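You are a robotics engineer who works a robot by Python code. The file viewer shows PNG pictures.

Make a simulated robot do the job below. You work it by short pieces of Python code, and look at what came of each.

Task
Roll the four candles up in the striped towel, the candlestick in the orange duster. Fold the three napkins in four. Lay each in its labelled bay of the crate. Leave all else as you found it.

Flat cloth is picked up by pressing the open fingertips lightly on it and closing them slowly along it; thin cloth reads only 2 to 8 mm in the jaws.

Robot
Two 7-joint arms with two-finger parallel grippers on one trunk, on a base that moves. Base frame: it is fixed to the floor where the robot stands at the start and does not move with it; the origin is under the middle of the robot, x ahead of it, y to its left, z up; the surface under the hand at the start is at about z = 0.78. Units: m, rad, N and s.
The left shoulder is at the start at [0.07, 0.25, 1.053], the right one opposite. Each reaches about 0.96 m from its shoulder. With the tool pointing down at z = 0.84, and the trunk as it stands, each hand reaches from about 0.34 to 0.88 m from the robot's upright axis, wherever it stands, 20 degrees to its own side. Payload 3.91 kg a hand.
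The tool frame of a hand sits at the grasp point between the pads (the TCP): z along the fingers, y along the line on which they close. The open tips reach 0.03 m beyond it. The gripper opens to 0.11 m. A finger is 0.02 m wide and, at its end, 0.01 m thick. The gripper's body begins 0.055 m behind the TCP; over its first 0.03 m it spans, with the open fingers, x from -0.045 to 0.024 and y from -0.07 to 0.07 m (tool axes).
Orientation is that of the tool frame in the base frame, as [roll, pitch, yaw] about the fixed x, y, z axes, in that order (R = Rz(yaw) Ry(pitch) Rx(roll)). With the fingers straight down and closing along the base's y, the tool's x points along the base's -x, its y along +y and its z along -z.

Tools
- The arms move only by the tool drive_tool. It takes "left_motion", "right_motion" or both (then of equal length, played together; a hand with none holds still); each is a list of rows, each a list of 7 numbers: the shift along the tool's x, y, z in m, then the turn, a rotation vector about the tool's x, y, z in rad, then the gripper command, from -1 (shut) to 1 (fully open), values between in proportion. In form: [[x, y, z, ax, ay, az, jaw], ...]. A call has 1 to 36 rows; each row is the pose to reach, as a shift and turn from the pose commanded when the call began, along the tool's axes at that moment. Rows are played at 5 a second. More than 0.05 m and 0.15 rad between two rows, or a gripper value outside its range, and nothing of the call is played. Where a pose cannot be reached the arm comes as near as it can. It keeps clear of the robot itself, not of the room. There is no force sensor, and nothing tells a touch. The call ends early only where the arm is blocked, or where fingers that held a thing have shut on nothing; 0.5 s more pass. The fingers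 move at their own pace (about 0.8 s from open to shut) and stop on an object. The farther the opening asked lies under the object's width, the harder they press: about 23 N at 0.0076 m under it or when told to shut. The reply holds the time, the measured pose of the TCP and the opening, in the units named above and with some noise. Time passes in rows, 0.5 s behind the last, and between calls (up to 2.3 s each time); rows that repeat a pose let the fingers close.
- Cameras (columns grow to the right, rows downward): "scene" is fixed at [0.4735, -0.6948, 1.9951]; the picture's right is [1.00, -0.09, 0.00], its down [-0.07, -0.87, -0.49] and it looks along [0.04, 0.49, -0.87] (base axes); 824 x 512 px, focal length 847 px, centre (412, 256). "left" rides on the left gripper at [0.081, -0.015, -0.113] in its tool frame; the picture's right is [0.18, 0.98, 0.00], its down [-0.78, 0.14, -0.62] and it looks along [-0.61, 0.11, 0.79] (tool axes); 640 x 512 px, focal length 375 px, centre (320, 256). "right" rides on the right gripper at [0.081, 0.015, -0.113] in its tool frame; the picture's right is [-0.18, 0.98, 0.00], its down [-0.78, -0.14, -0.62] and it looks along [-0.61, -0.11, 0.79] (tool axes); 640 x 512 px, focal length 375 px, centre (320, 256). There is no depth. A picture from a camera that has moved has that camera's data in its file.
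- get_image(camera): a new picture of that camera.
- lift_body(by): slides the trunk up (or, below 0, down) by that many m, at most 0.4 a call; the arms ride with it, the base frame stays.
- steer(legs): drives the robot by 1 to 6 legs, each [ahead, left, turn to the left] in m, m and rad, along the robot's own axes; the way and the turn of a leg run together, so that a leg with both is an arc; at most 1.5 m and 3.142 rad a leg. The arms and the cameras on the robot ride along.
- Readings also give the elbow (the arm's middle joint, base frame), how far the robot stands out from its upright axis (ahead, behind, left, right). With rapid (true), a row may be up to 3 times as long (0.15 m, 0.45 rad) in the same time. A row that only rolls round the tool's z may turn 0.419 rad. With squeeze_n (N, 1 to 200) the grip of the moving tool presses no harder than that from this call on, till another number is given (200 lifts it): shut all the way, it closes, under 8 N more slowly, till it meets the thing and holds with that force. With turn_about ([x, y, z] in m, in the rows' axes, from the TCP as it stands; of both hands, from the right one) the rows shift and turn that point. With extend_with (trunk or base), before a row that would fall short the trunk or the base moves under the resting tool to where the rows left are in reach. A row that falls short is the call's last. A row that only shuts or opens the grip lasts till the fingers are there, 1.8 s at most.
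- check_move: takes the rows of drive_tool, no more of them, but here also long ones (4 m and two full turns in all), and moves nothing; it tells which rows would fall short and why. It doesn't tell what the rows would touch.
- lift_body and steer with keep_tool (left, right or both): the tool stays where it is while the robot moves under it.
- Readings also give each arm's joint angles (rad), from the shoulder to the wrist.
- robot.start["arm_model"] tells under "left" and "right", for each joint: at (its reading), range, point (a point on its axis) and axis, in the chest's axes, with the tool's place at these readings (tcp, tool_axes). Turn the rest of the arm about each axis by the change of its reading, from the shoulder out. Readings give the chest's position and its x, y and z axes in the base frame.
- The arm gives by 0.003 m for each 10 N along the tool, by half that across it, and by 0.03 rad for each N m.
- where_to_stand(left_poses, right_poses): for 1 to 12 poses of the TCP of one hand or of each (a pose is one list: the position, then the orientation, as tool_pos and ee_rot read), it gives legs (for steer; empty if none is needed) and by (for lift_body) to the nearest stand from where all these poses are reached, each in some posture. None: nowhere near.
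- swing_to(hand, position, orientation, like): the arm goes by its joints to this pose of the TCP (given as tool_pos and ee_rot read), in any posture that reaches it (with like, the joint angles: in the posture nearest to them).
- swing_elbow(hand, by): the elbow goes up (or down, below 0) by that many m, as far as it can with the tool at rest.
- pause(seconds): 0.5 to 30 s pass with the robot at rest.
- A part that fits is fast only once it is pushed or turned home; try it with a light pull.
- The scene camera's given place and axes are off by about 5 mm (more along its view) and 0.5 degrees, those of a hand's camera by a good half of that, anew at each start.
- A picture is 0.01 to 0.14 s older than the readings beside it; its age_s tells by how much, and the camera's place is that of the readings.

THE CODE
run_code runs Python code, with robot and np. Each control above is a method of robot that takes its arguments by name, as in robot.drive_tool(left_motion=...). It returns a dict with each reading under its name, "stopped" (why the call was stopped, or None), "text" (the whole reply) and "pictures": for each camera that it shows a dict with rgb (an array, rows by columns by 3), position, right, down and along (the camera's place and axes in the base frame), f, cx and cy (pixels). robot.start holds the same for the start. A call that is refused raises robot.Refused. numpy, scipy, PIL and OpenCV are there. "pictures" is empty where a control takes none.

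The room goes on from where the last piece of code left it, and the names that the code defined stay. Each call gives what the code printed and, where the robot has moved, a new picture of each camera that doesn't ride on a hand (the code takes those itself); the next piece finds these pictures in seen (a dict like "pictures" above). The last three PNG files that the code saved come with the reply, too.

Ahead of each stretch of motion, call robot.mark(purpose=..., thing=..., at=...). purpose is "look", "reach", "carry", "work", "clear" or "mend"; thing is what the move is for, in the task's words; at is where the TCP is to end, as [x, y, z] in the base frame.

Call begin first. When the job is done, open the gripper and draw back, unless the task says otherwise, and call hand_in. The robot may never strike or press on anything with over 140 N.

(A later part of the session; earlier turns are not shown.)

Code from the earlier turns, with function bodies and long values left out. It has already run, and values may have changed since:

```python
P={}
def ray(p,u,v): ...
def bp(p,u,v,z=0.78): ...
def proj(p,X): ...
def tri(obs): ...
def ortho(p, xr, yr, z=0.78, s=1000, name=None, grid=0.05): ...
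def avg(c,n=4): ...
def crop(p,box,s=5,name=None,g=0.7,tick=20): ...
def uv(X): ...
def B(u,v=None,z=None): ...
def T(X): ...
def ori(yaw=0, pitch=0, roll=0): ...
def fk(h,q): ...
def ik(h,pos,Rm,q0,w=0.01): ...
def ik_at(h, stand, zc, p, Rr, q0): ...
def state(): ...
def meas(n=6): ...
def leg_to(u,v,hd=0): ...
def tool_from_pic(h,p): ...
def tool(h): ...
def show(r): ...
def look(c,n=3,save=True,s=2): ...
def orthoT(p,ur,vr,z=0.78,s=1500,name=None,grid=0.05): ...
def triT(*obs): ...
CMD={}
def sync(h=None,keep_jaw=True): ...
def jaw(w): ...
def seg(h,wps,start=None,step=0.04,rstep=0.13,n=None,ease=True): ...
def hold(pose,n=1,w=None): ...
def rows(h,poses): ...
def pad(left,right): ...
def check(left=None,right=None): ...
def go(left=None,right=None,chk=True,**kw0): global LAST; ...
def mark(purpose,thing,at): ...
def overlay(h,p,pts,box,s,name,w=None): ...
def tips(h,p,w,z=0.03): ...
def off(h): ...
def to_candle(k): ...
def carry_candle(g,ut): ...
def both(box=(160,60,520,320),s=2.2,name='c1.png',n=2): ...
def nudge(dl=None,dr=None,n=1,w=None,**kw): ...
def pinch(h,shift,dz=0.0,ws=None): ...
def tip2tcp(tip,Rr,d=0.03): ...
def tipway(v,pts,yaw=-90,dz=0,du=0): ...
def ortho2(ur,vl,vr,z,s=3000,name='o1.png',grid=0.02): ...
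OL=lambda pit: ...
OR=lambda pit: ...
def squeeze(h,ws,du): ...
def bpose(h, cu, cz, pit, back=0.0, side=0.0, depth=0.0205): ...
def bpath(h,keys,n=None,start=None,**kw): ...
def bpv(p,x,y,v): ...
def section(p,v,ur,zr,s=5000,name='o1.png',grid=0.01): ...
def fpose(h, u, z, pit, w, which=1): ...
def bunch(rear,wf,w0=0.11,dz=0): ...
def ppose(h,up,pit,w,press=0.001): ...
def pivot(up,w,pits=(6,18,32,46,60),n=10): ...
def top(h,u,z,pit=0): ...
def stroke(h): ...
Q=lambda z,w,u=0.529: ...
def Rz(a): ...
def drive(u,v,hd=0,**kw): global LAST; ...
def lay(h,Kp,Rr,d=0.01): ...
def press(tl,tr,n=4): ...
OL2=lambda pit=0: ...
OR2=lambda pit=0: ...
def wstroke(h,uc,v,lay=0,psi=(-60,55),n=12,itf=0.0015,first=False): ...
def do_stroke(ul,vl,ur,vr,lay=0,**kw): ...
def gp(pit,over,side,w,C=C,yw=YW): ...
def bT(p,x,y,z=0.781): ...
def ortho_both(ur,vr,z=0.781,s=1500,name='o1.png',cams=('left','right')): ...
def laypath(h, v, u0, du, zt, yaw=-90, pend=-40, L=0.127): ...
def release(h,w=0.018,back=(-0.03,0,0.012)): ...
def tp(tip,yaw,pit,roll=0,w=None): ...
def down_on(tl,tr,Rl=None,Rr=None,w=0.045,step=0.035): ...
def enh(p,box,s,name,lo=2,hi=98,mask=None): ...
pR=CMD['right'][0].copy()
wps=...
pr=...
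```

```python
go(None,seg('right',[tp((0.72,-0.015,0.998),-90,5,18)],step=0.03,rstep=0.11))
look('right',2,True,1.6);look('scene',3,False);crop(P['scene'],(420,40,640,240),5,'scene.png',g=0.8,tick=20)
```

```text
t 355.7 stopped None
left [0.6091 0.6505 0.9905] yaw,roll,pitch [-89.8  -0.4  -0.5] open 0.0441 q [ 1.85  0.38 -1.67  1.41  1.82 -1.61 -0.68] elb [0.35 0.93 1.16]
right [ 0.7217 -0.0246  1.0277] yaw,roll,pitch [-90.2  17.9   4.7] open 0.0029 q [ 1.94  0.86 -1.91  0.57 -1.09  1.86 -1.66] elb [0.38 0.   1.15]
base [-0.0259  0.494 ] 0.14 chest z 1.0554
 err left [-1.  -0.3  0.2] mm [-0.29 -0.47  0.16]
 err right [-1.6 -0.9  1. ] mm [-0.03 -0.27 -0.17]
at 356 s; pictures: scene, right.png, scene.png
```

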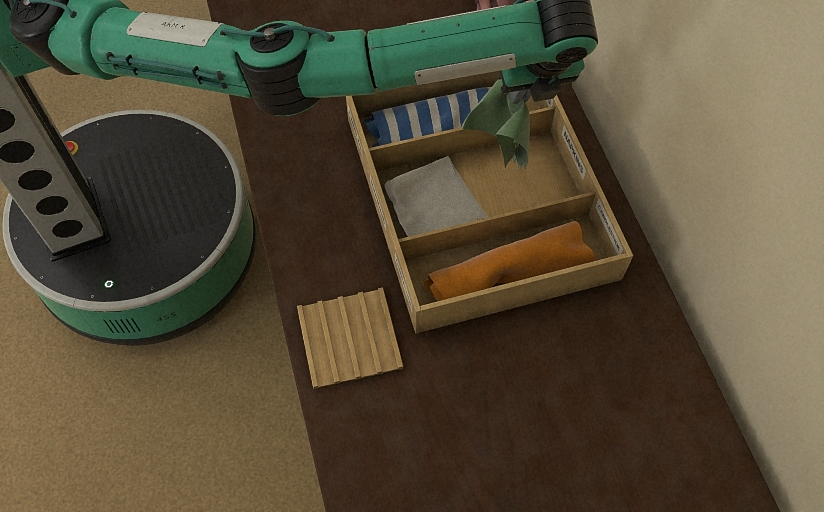

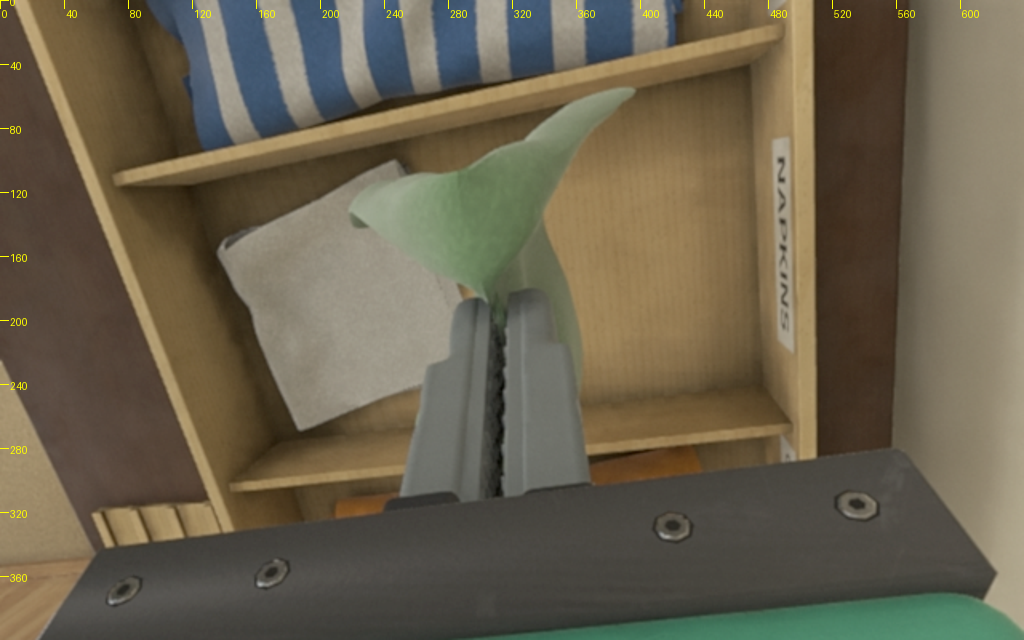

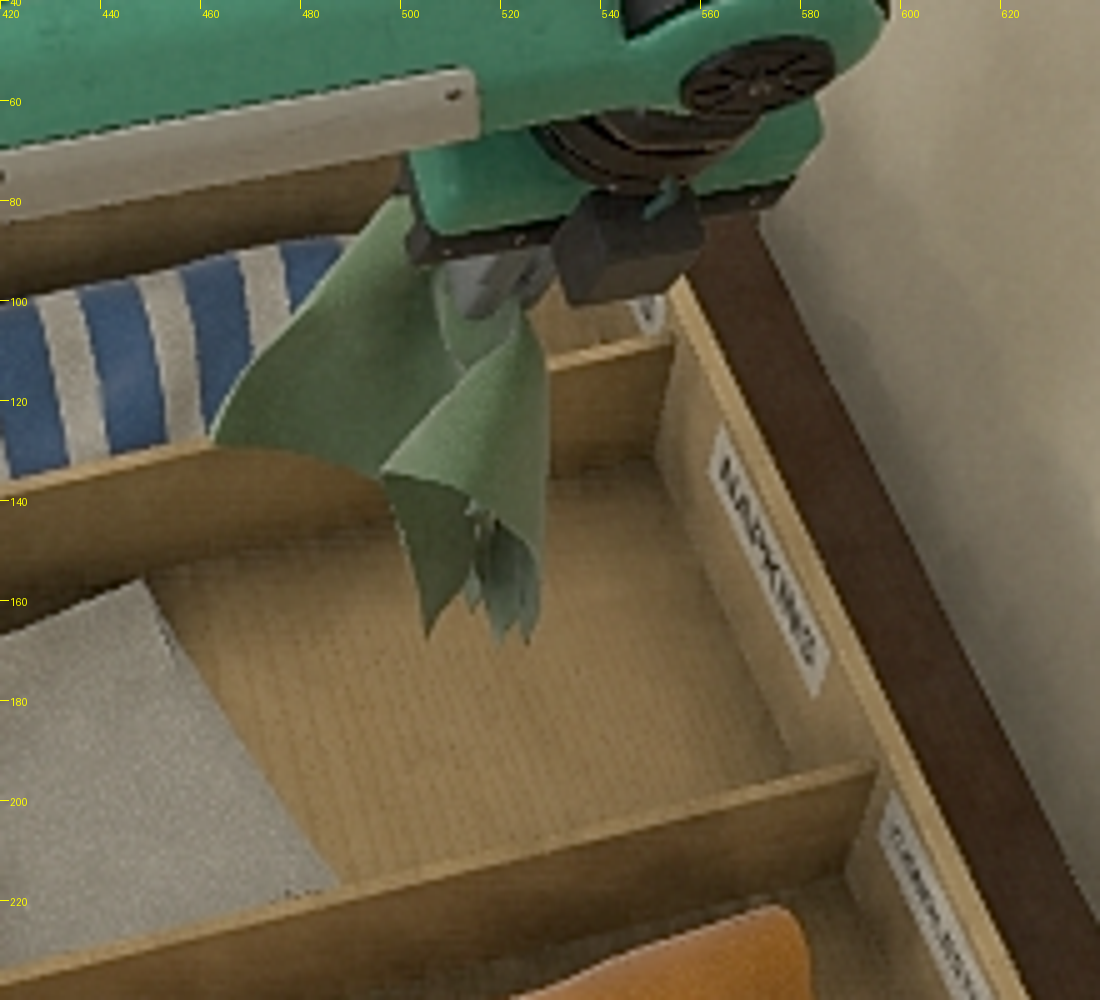

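```python
Rp=P['right'];S=P['scene']
print('near fold corner',triT((Rp,222,136),(S,463,128)))
for z in (0.88,0.90,0.92): print('far fold corner',bT(Rp,396,57,z).round(3))
for v in (-0.05,-0.07,-0.09): print(v,[bpv(S,x,y,v).round(3).tolist() for x,y in [(505.5,167),(520,168),(525.5,169),(497,134)]])
print(triT((Rp,290,106),(S,499,80)))
```

```text
near fold corner (array([0.6459, 0.0211, 0.9131]), [array([-3.3, -2. ]), array([1.2, 0.7])])
far fold corner [0.764 0.048 0.88 ]
far fold corner [0.763 0.045 0.9  ]
far fold corner [0.762 0.043 0.92 ]
-0.05 [[0.694, -0.05, 0.885], [0.72, -0.05, 0.872], [0.731, -0.05, 0.865], [0.671, -0.05, 0.979]]
-0.07 [[0.684, -0.07, 0.916], [0.71, -0.07, 0.903], [0.72, -0.07, 0.897], [0.662, -0.07, 1.007]]
-0.09 [[0.674, -0.09, 0.946], [0.699, -0.09, 0.934], [0.709, -0.09, 0.928], [0.652, -0.09, 1.035]]
(array([0.7072, 0.0297, 0.9963]), [array([-16.6,  -8.9]), array([4.4, 1.9])])
at 356 s; pictures: none, as the robot has not moved
```

```python
mark('carry','green napkin',(0.788,-0.015,0.835))
wps=[tp((0.66,-0.025,0.97),-78,8,13),tp((0.605,-0.03,0.942),-70,8,8)]
go(None,seg('right',wps,step=0.025,rstep=0.1))
look('right',2,True,1.6);look('scene',3,False);crop(P['scene'],(360,60,580,260),5,'scene.png',g=0.8,tick=20)
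```

```text
t 358.5 stopped None
left [0.6091 0.6505 0.9904] yaw,roll,pitch [-89.8  -0.4  -0.5] open 0.0441 q [ 1.85  0.37 -1.67  1.41  1.82 -1.61 -0.68] elb [0.35 0.93 1.16]
right [ 0.6081 -0.0351  0.9727] yaw,roll,pitch [-70.1   8.    7.7] open 0.0026 q [ 2.06  1.24 -1.97  1.28 -1.28  1.79 -1.73] elb [ 0.26 -0.1   1.12]
base [-0.0259  0.494 ] 0.14 chest z 1.056
 err left [-1.  -0.4  0.2] mm [-0.29 -0.47  0.16]
 err right [-1.6 -1.   0.6] mm [ 0.11 -0.31 -0.04]
at 359 s; pictures: scene, right.png, scene.png
```

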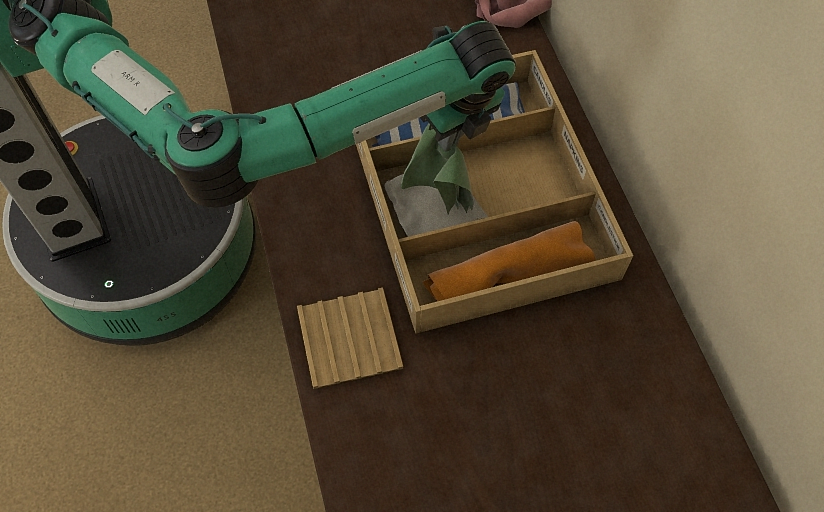

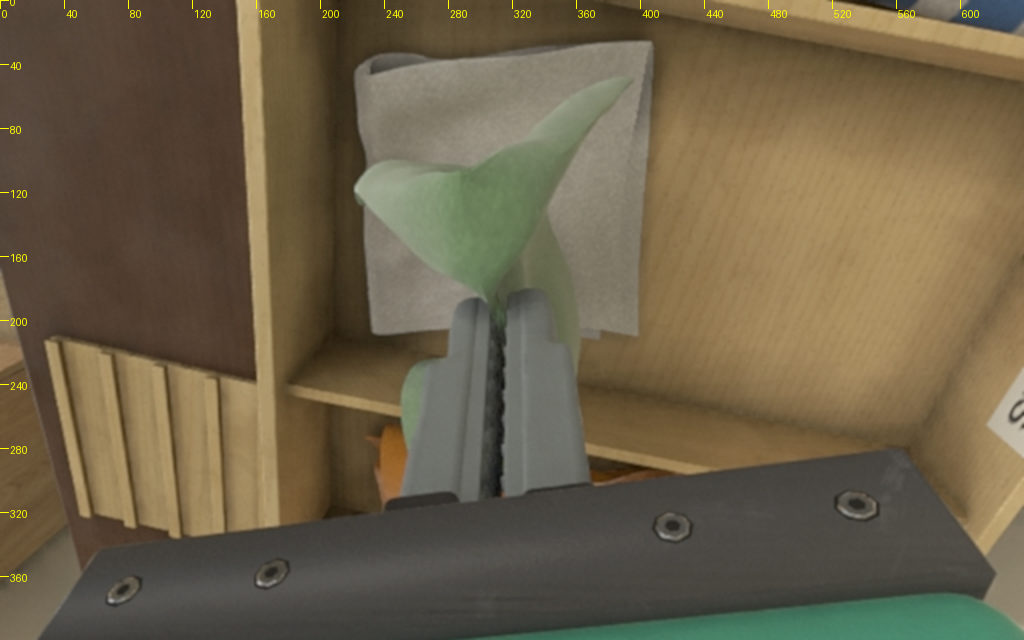

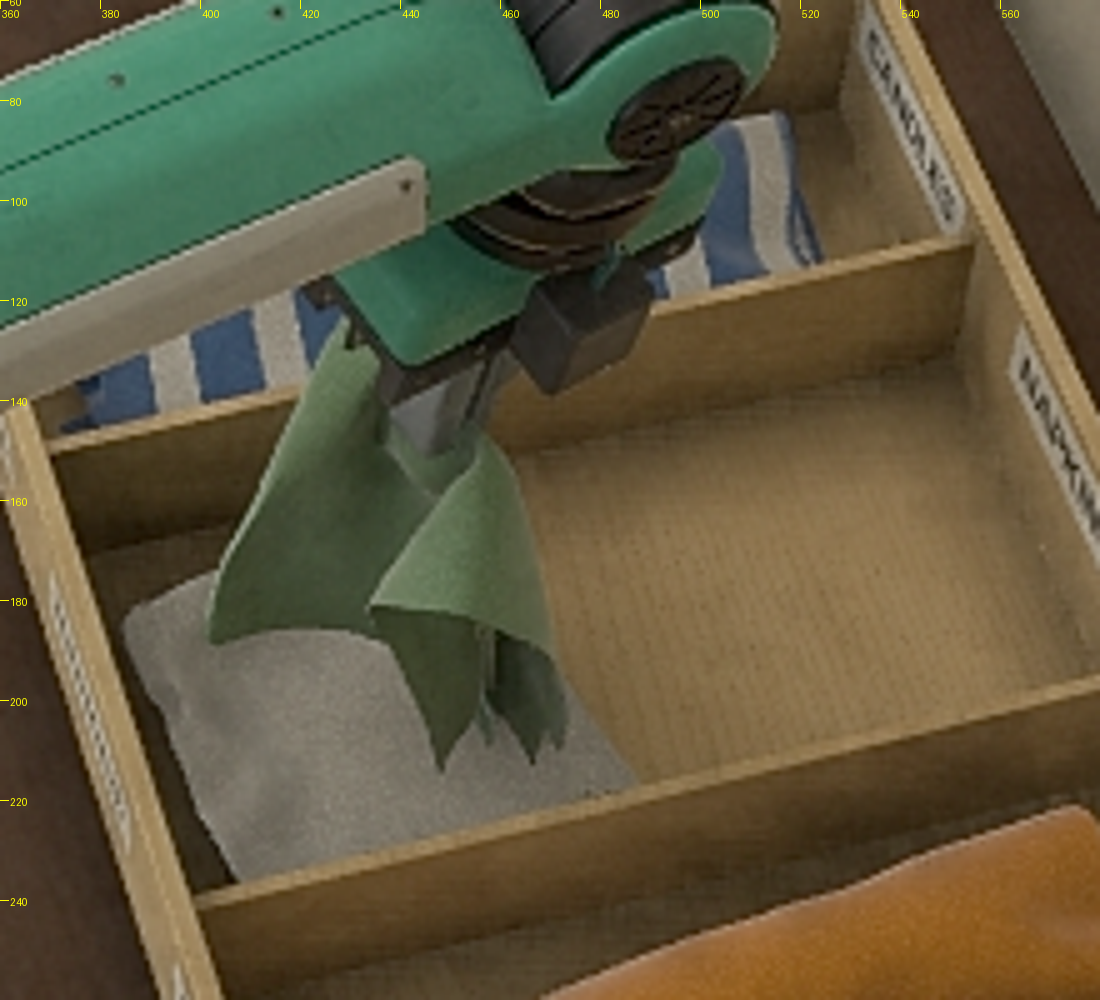

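```python
wps=[tp((0.615,-0.03,0.912),-70,8,6),tp((0.655,-0.027,0.888),-72,8,4),tp((0.705,-0.022,0.858),-78,6,2),tp((0.755,-0.016,0.82),-85,3,0),tp((0.79,-0.013,0.804),-89,2,0)]
pr=seg('right',wps,step=0.018,rstep=0.08);print(len(pr))
go(None,pr)
look('right',2,True,1.6);look('scene',3,False);crop(P['scene'],(380,60,600,260),5,'scene.png',g=0.8,tick=20)
```

```text
15
t 363.1 stopped None
left [0.6089 0.6505 0.9905] yaw,roll,pitch [-89.8  -0.4  -0.5] open 0.0441 q [ 1.85  0.37 -1.67  1.41  1.82 -1.61 -0.68] elb [0.35 0.93 1.16]
right [ 0.7908 -0.014   0.8363] yaw,roll,pitch [-89.1  -0.4   1.8] open 0.0029 q [ 1.62  0.68 -1.97  0.42 -1.23  1.49 -1.74] elb [0.43 0.06 1.06]
base [-0.0259  0.494 ] 0.14 chest z 1.0551
 err left [-1.2 -0.4  0.3] mm [-0.28 -0.47  0.17]
 err right [-0.9 -1.4  2. ] mm [-0.26 -0.21 -0.07]
at 363 s; pictures: scene, right.png, scene.png
```

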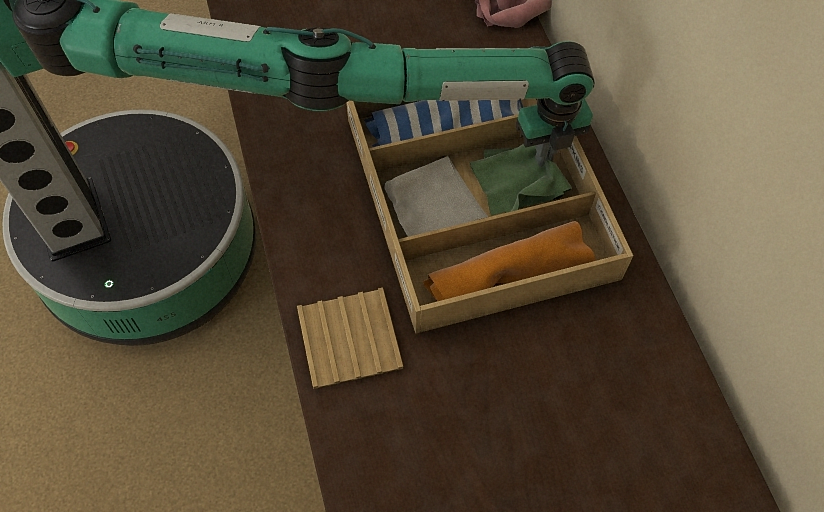

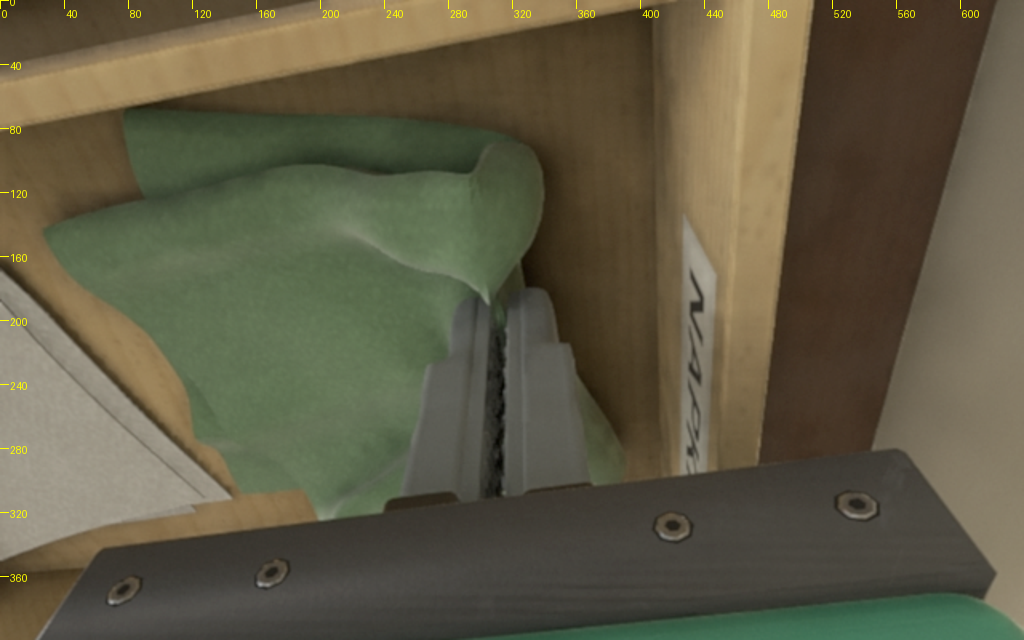

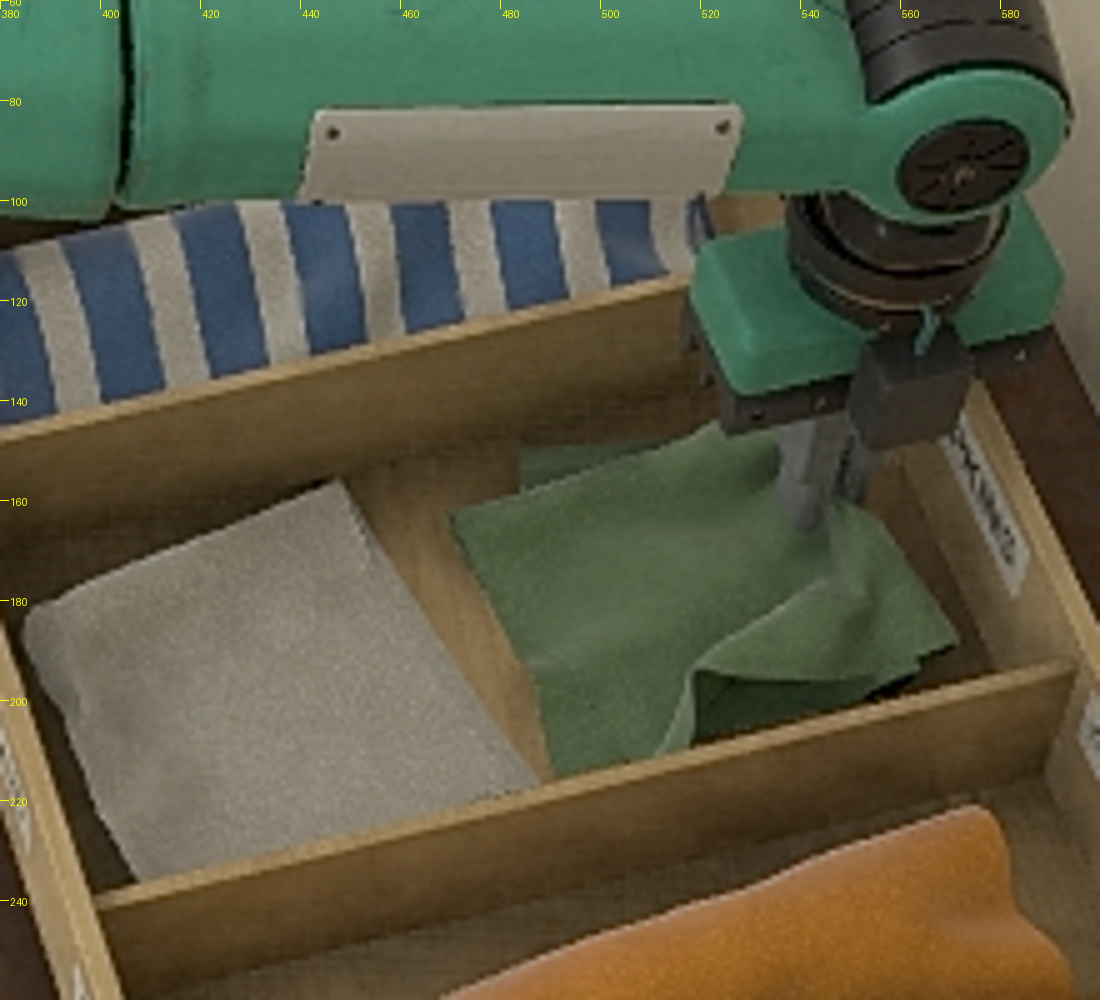

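```python
mark('mend','green napkin',(0.58,0.39,0.82))
wps=[tp((0.775,-0.015,0.86),-89,0,3),tp((0.745,-0.01,0.95),-86,0,6),tp((0.72,0.03,1.008),-78,0,5),tp((0.65,0.22,1.01),-35,0,0),tp((0.585,0.37,0.975),-4,0,0),tp((0.575,0.39,0.935),0,0,0)]
pr=seg('right',wps,step=0.032,rstep=0.12);print(len(pr))
go(None,pr)
look('right',2,True,1.6);look('scene',3,False);crop(P['scene'],(300,0,480,100),6,'scene.png',g=0.8,tick=20)
```

```text
22
t 368.5 stopped None
left [0.609  0.651  0.9904] yaw,roll,pitch [-89.8  -0.4  -0.5] open 0.0441 q [ 1.85  0.37 -1.67  1.41  1.82 -1.61 -0.68] elb [0.35 0.93 1.16]
right [0.5751 0.3895 0.9662] yaw,roll,pitch [-0.2  0.1 -0.1] open 0.0026 q [ 1.99  0.69 -1.86  1.77 -1.26  1.49 -1.98] elb [0.4  0.06 1.18]
base [-0.0259  0.494 ] 0.14 chest z 1.0549
 err left [-1.   0.3  0.2] mm [-0.32 -0.47  0.16]
 err right [ 0.1 -0.8  0.6] mm [ 0.15 -0.15 -0.16]
at 370 s; pictures: scene, right.png, scene.png
```

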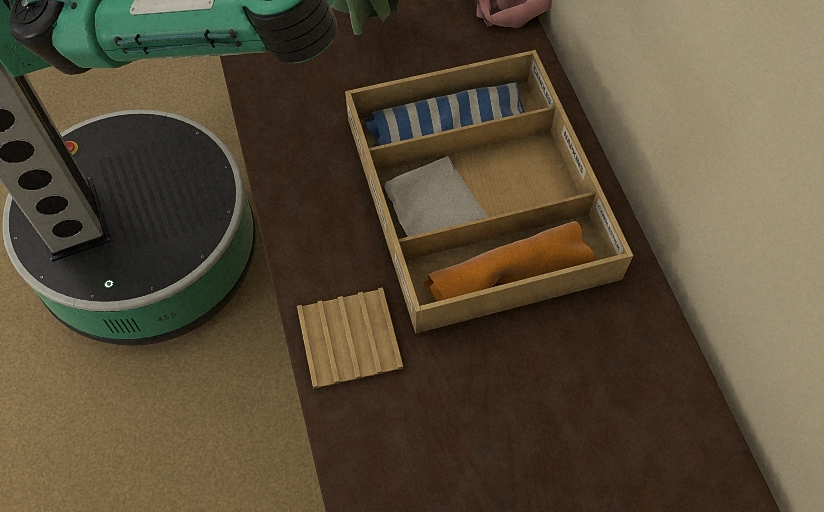

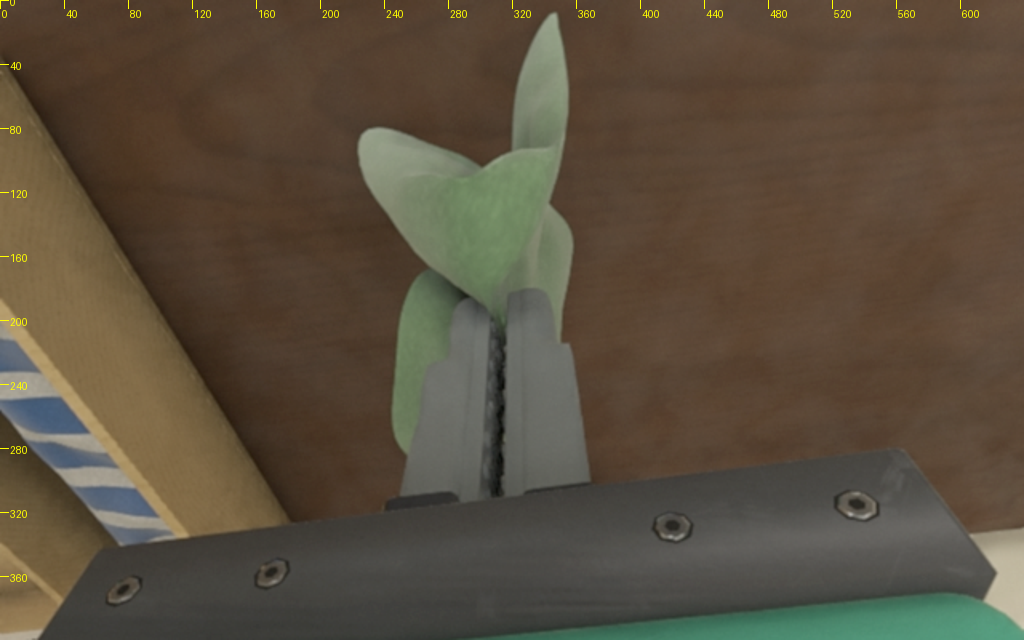

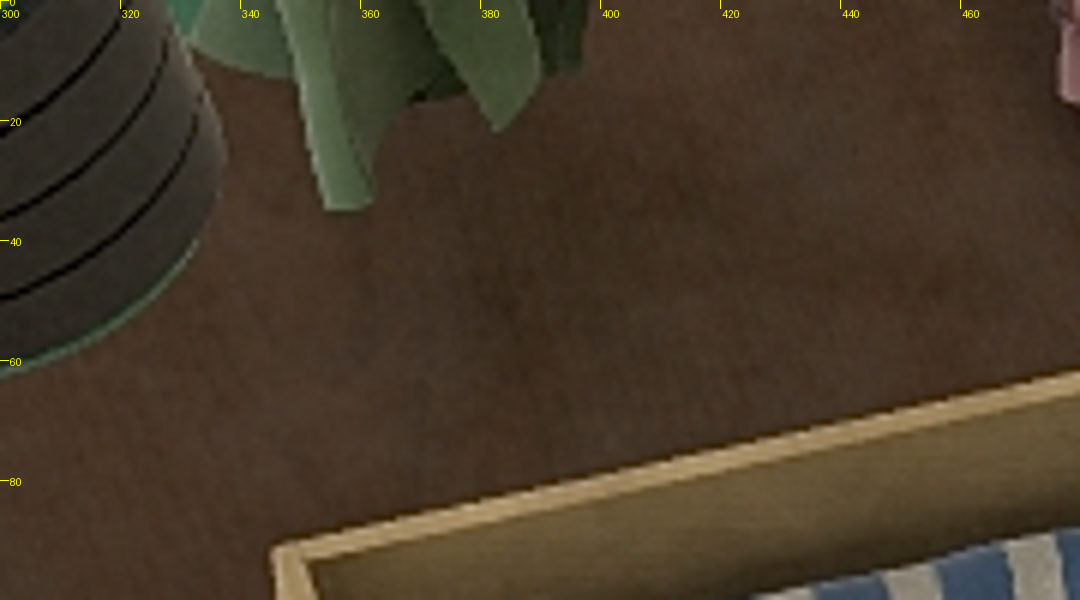

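```python
pr=seg('right',[tp((0.578,0.392,0.89),0,0,0),tp((0.588,0.396,0.84),0,0,0),tp((0.595,0.398,0.803),0,0,0)],step=0.018)
go(None,pr)
look('right',2,True,1.6);look('scene',3,False);crop(P['scene'],(300,0,480,100),6,'scene.png',g=0.8,tick=20)
```

```text
t 371.7 stopped None
left [0.6089 0.651  0.9904] yaw,roll,pitch [-89.8  -0.4  -0.5] open 0.0441 q [ 1.85  0.37 -1.67  1.41  1.82 -1.61 -0.68] elb [0.35 0.93 1.16]
right [0.5957 0.3976 0.8334] yaw,roll,pitch [-0.2  0.1 -0. ] open 0.0026 q [ 1.79  0.65 -1.94  1.72 -1.44  1.31 -1.97] elb [0.43 0.08 1.12]
base [-0.0259  0.494 ] 0.14 chest z 1.0546
 err left [-1.1  0.2  0.2] mm [-0.32 -0.48  0.16]
 err right [ 0.7 -0.6 -0.2] mm [ 0.18 -0.06 -0.19]
at 372 s; pictures: scene, right.png, scene.png
```

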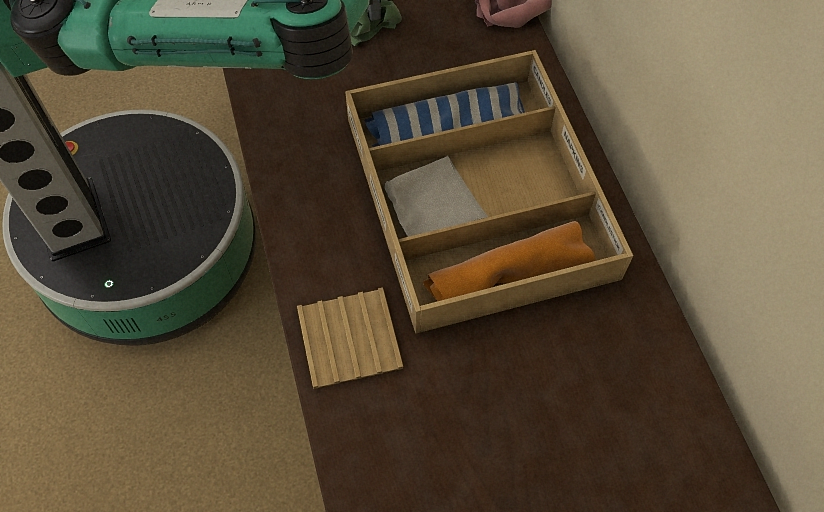

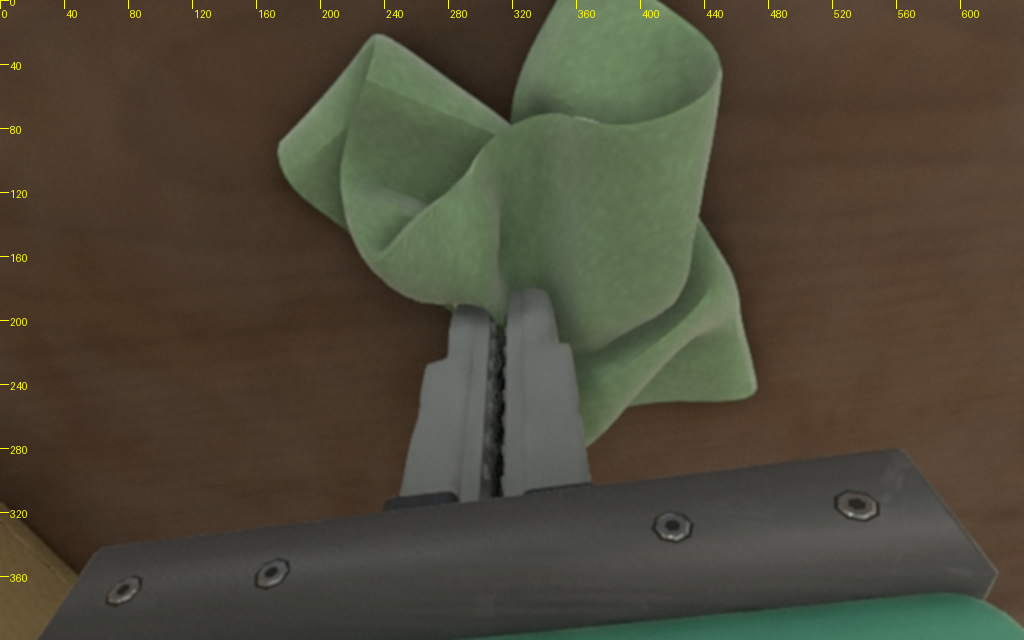

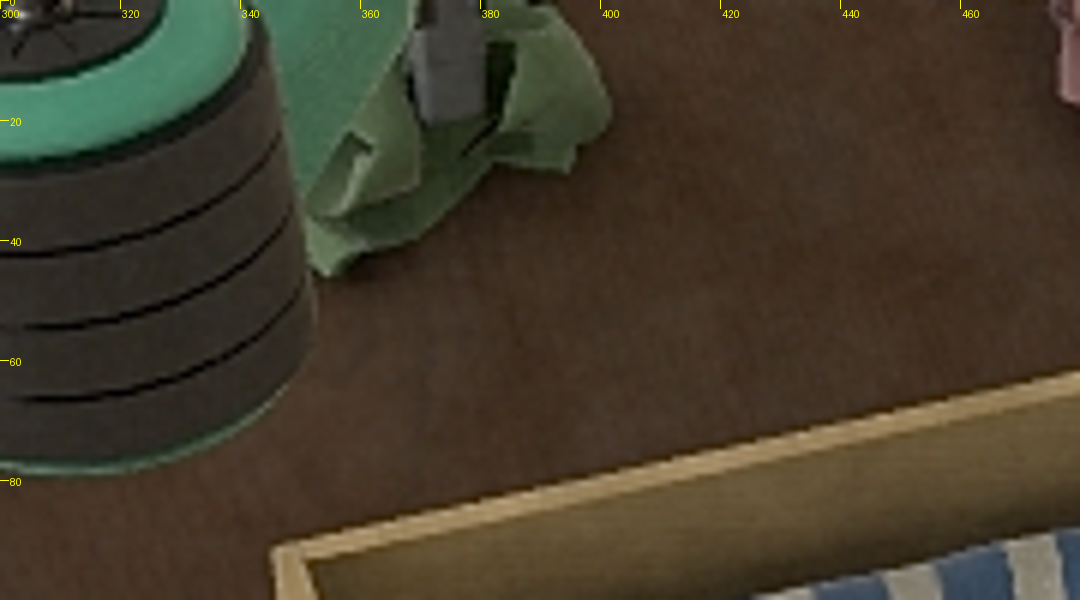

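```python
p0,R_,_=CMD['right']
pr=[[p0,R_,0.012],[p0+[0,0,0.002],R_,0.02]]
pr+=seg('right',[(p0+[0,0,0.04],None,0.022),((0.56,0.36,0.925),ori(0),0.05),((0.53,0.345,0.935),ori(0),0.06)],start=pr[-1],n=8)
pl=seg('left',[((0.56,0.54,0.97),ori(-90),0.06)],n=10)
go(pl,pr)
look('left',3,False);look('right',3,False)
both((0,0,640,380),1.2)
crop(P['right'],(200,0,600,300),3.5,'right.png',g=1.0,tick=20)
look('scene',3,False);crop(P['scene'],(300,0,440,70),9,'scene.png',g=0.8,tick=20)
```

```text
t 374.9 stopped None
left [0.5598 0.5408 0.9706] yaw,roll,pitch [-89.7   0.   -0.3] open 0.0609 q [ 1.84  0.21 -1.66  1.49  1.83 -1.56 -0.44] elb [0.38 0.87 1.16]
right [0.53   0.3444 0.9351] yaw,roll,pitch [-0.2  0.1 -0.1] open 0.0597 q [ 2.    0.84 -1.91  1.97 -1.32  1.45 -1.94] elb [0.37 0.01 1.16]
base [-0.0259  0.494 ] 0.14 chest z 1.055
 err left [-0.4 -0.   0.5] mm [ 0.09 -0.24  0.25]
 err right [ 0.1 -1.  -0.2] mm [ 0.17 -0.1  -0.13]
at 375 s; pictures: scene, c1.png, right.png, scene.png
```

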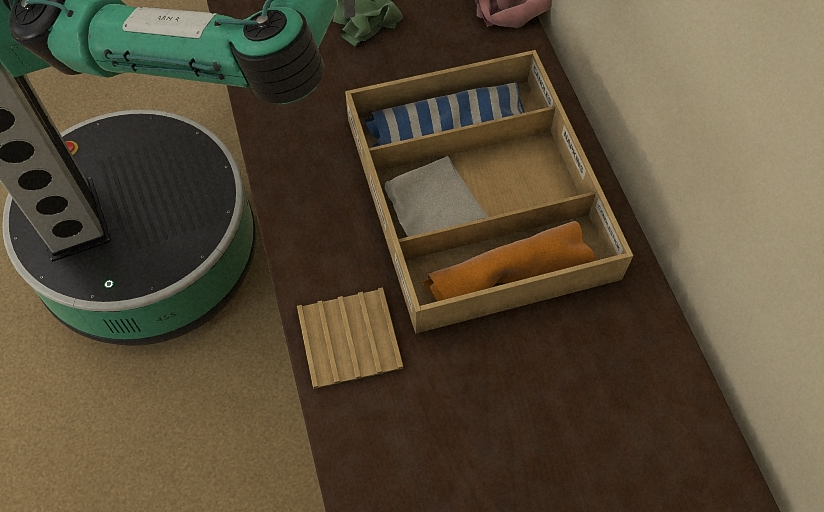

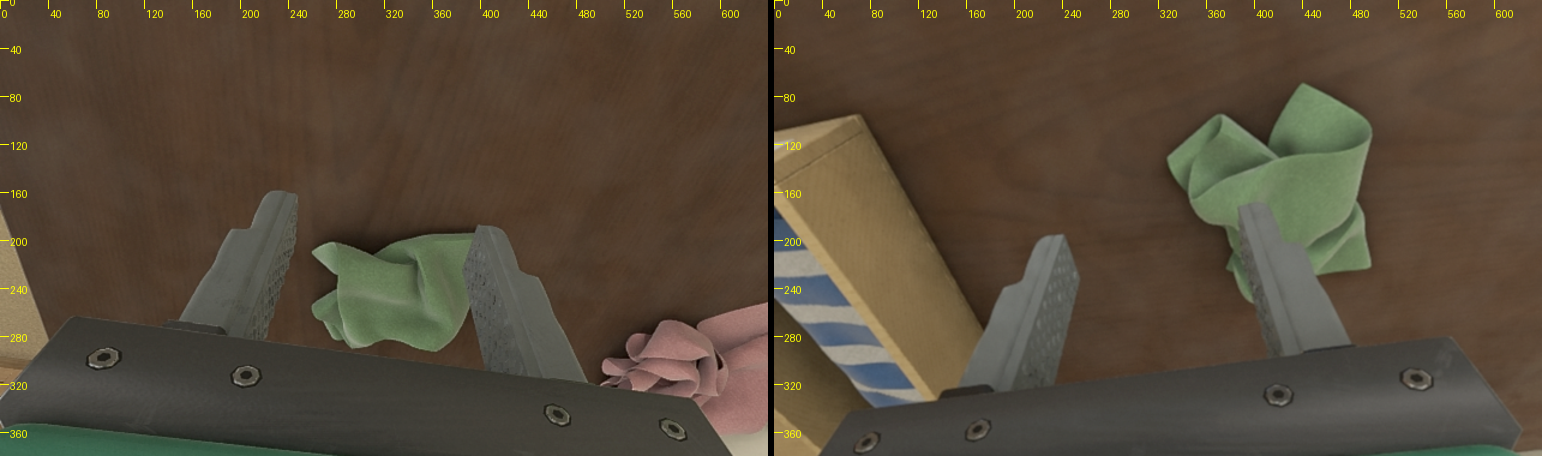

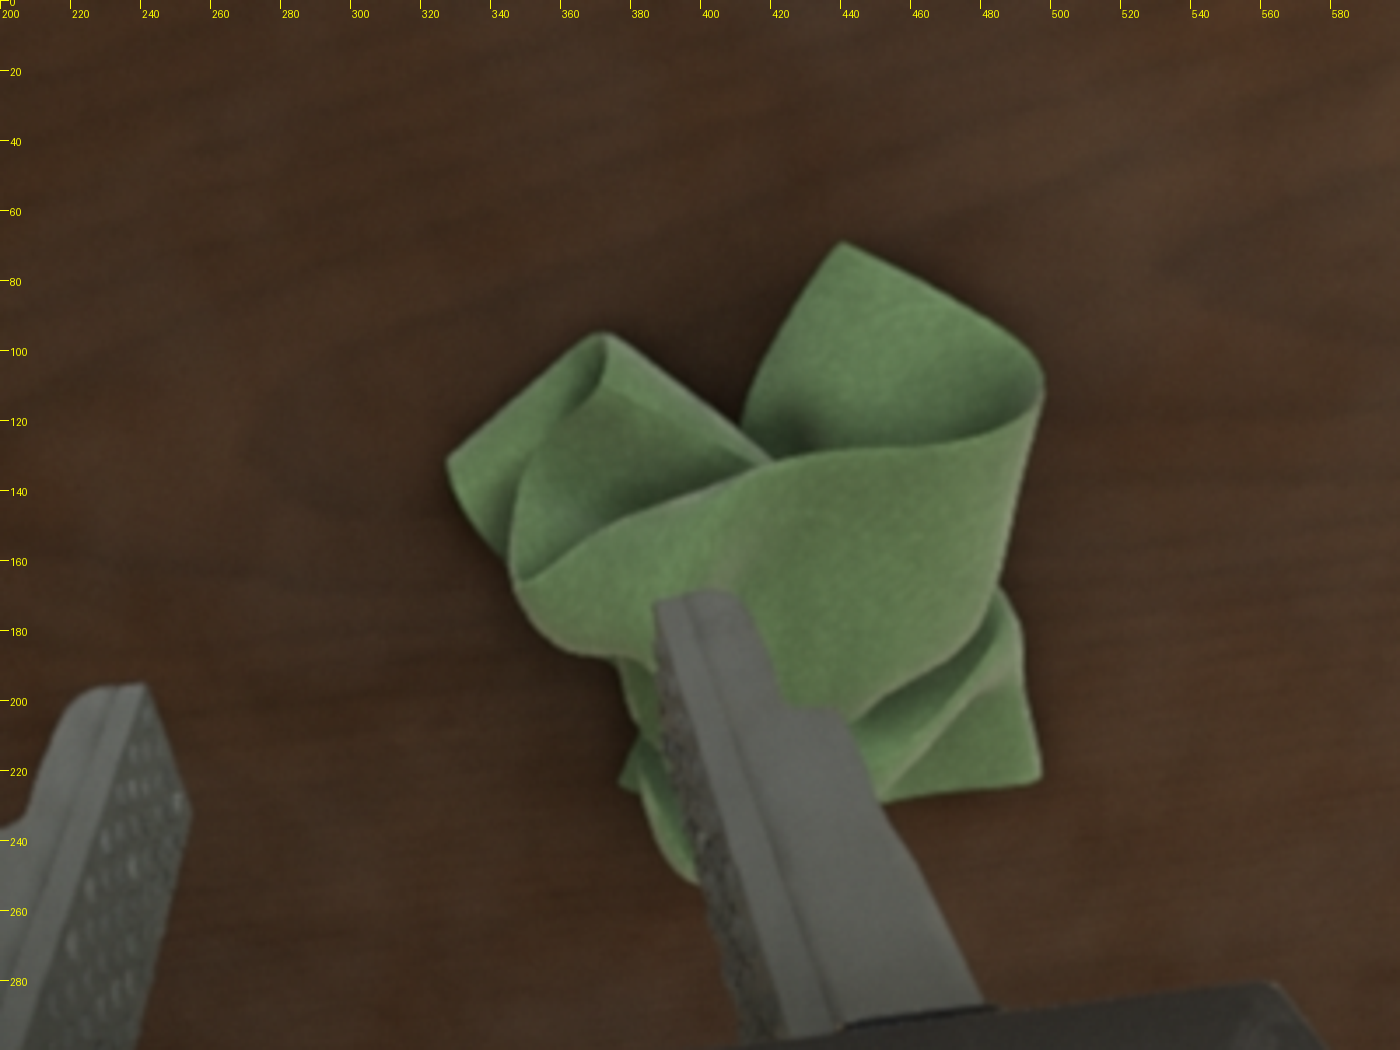

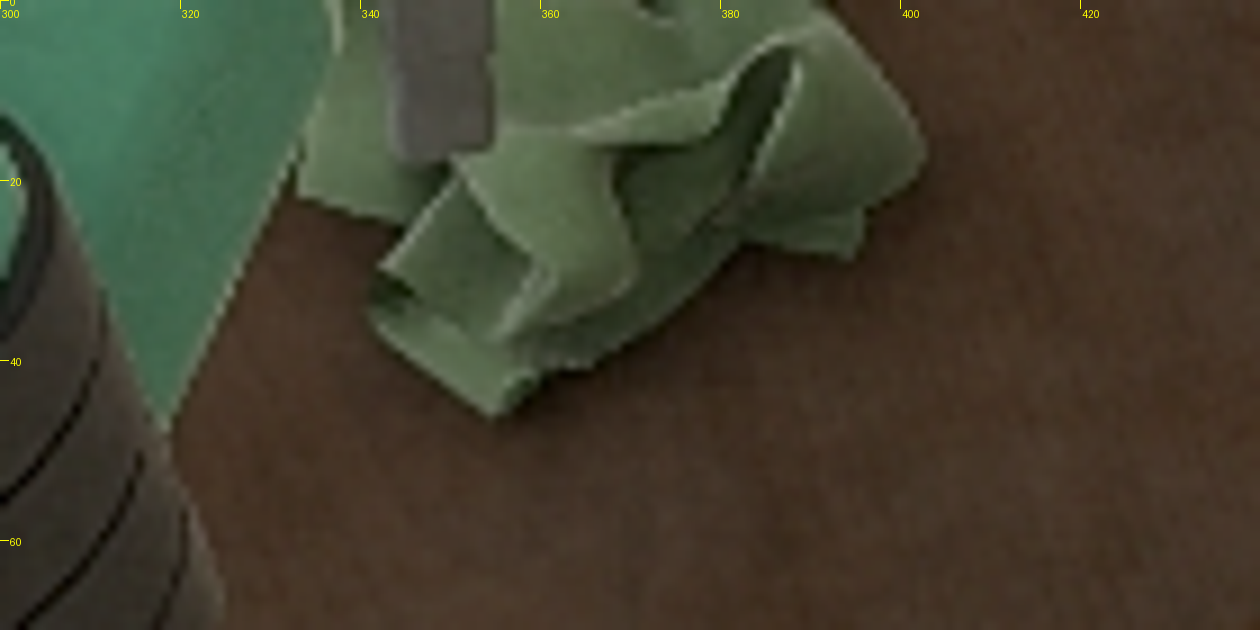

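```python
Rp=P['right'];S=P['scene'];Lp=P['left']
crop(Lp,(240,170,420,310),7,'left.png',g=1.0,tick=10)
print('Lcorner',triT((Rp,441,69),(S,333,21.5)),triT((Rp,441,69),(Lp,260,210)))
print('Rcorner',triT((Rp,328,132),(S,355,46)))
print('Rbend',triT((Rp,372,96),(S,342,31)))
for nm,(x,y) in dict(loopL=(498,108),top=(440,128),top2=(470,126),rb=(347,165),short=(412,122)).items():
    print(nm,[bT(Rp,x,y,z).round(3).tolist() for z in (0.785,0.81,0.83)])
orthoT(Rp,(0.48,0.68),(0.30,0.52),0.785,4500,'o1.png',0.02)
```

```text
Lcorner (array([0.514 , 0.4231, 0.7979]), [array([0.4, 2.6]), array([-0.7,  0.3])]) (array([0.5208, 0.4287, 0.7726]), [array([-1.1,  3.3]), array([-1.9, -1.1])])
Rcorner (array([0.5392, 0.349 , 0.7988]), [array([0.7, 2.2]), array([-0.7,  0.4])])
Rbend (array([0.5202, 0.3794, 0.8121]), [array([1.5, 6.5]), array([-1.8,  0.9])])
loopL [[0.547, 0.465, 0.785], [0.538, 0.455, 0.81], [0.531, 0.446, 0.83]]
top [[0.554, 0.426, 0.785], [0.544, 0.42, 0.81], [0.536, 0.414, 0.83]]
top2 [[0.557, 0.447, 0.785], [0.546, 0.438, 0.81], [0.538, 0.432, 0.83]]
rb [[0.57, 0.358, 0.785], [0.558, 0.358, 0.81], [0.549, 0.358, 0.83]]
short [[0.546, 0.407, 0.785], [0.537, 0.402, 0.81], [0.53, 0.399, 0.83]]
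at 375 s; pictures: left.png, o1.png
```

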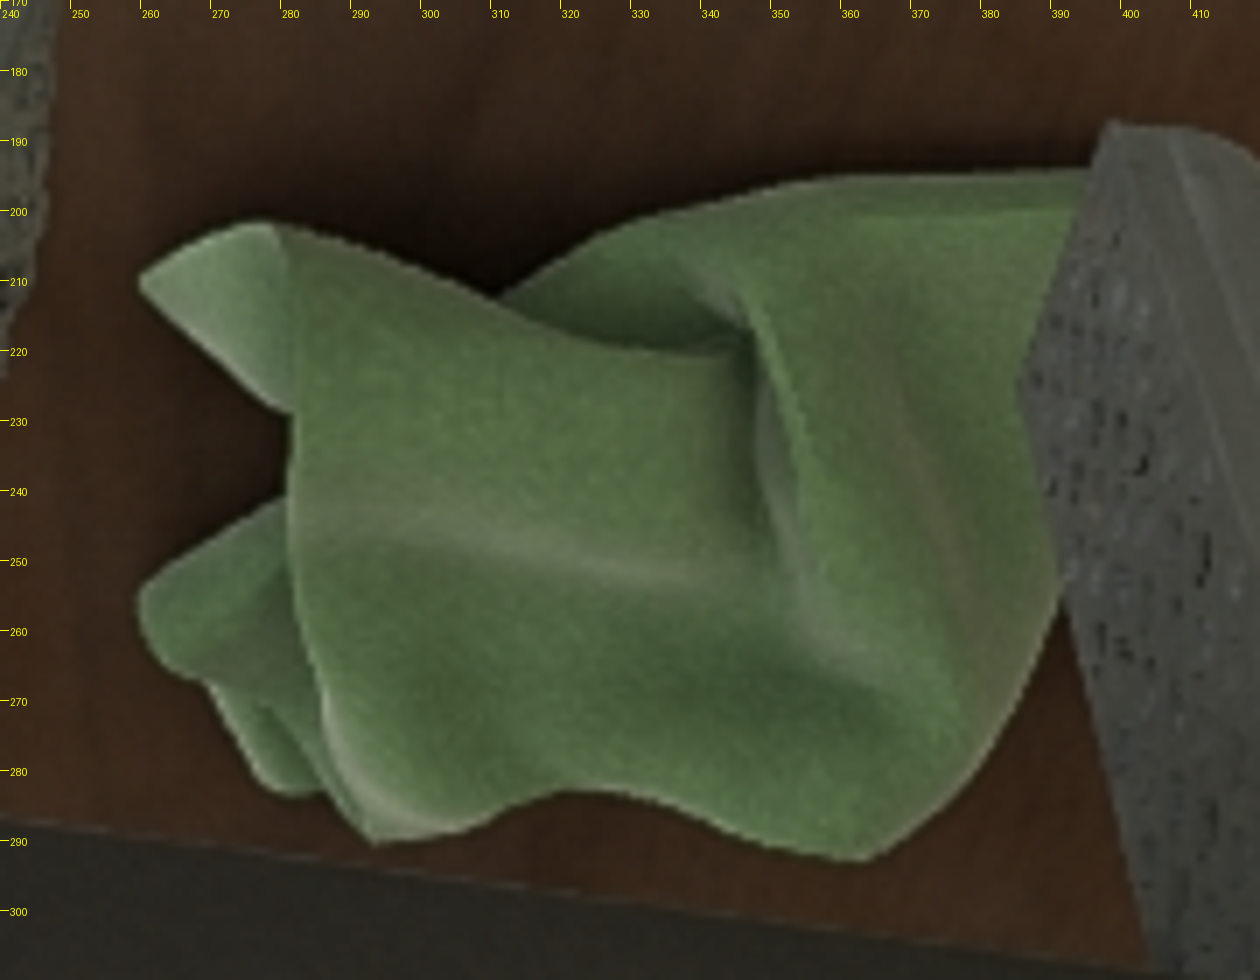

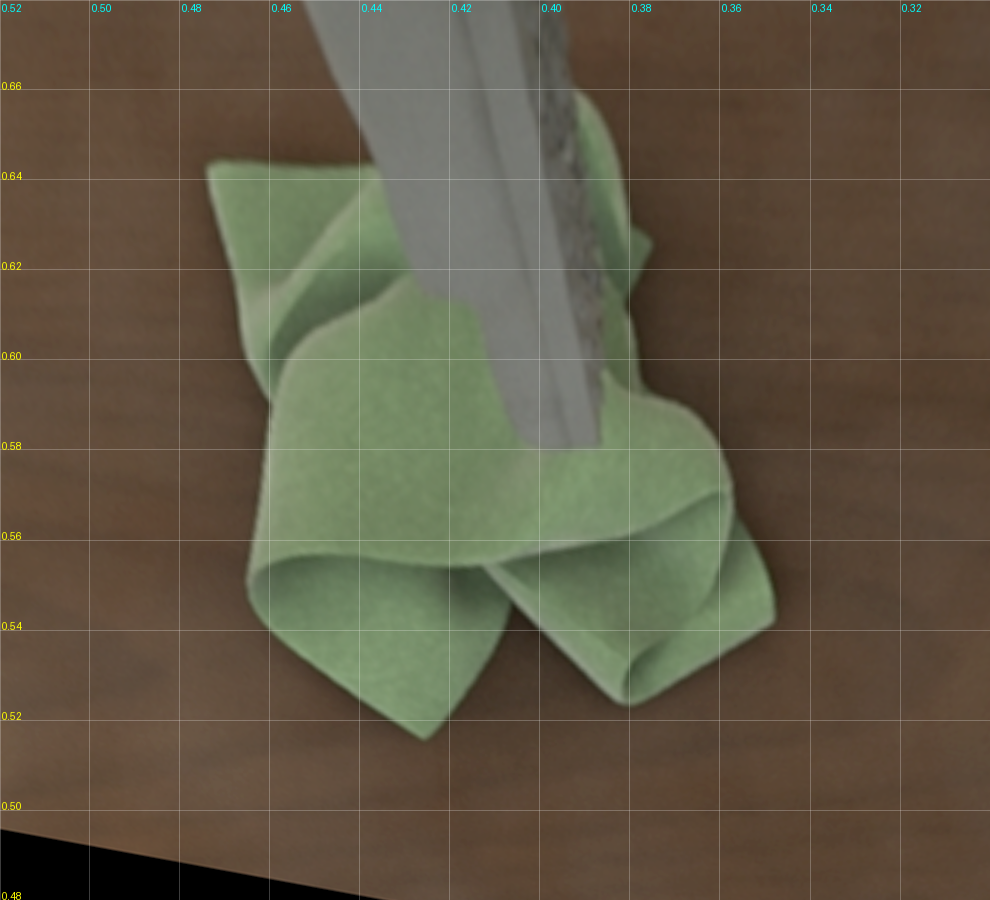

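```python
print(bT(Lp,260,210,0.785))
sync()
pr=seg('right',[((0.54,0.24,0.965),ori(-25),0.04),((0.56,0.15,0.975),ori(-60),0.032)],n=20)
pl=seg('left',[((0.545,0.52,0.945),ori(-40),0.045),((0.52,0.47,0.89),ori(25),0.03),((0.517,0.442,0.855),ori(53),0.027)],n=20)
print(check(pl,pr))
go(pl,pr)
look('left',3,True,1.6)
orthoT(P['left'],(0.48,0.62),(0.36,0.52),0.785,6000,'o1.png',0.02)
```

```text
[0.5235 0.4355 0.785 ]
every row is in reach
t 379.6 stopped None
left [0.5165 0.443  0.8551] yaw,roll,pitch [52.7 -0.2  0. ] open 0.0281 q [ 1.88 -0.03 -1.95  1.51  1.92 -1.21  2.2 ] elb [0.39 0.77 1.17]
right [0.5606 0.15   0.9768] yaw,roll,pitch [-60.1  -0.1   0. ] open 0.0319 q [ 2.15  1.18 -1.99  1.83 -1.34  1.64 -1.34] elb [ 0.27 -0.09  1.14]
base [-0.0259  0.494 ] 0.14 chest z 1.055
 err left [-1.1  1.   0.3] mm [-0.02  0.03 -0.31]
 err right [-0.1 -0.4  1.2] mm [-0.04  0.07 -0.06]
at 380 s; pictures: scene, left.png, o1.png
```

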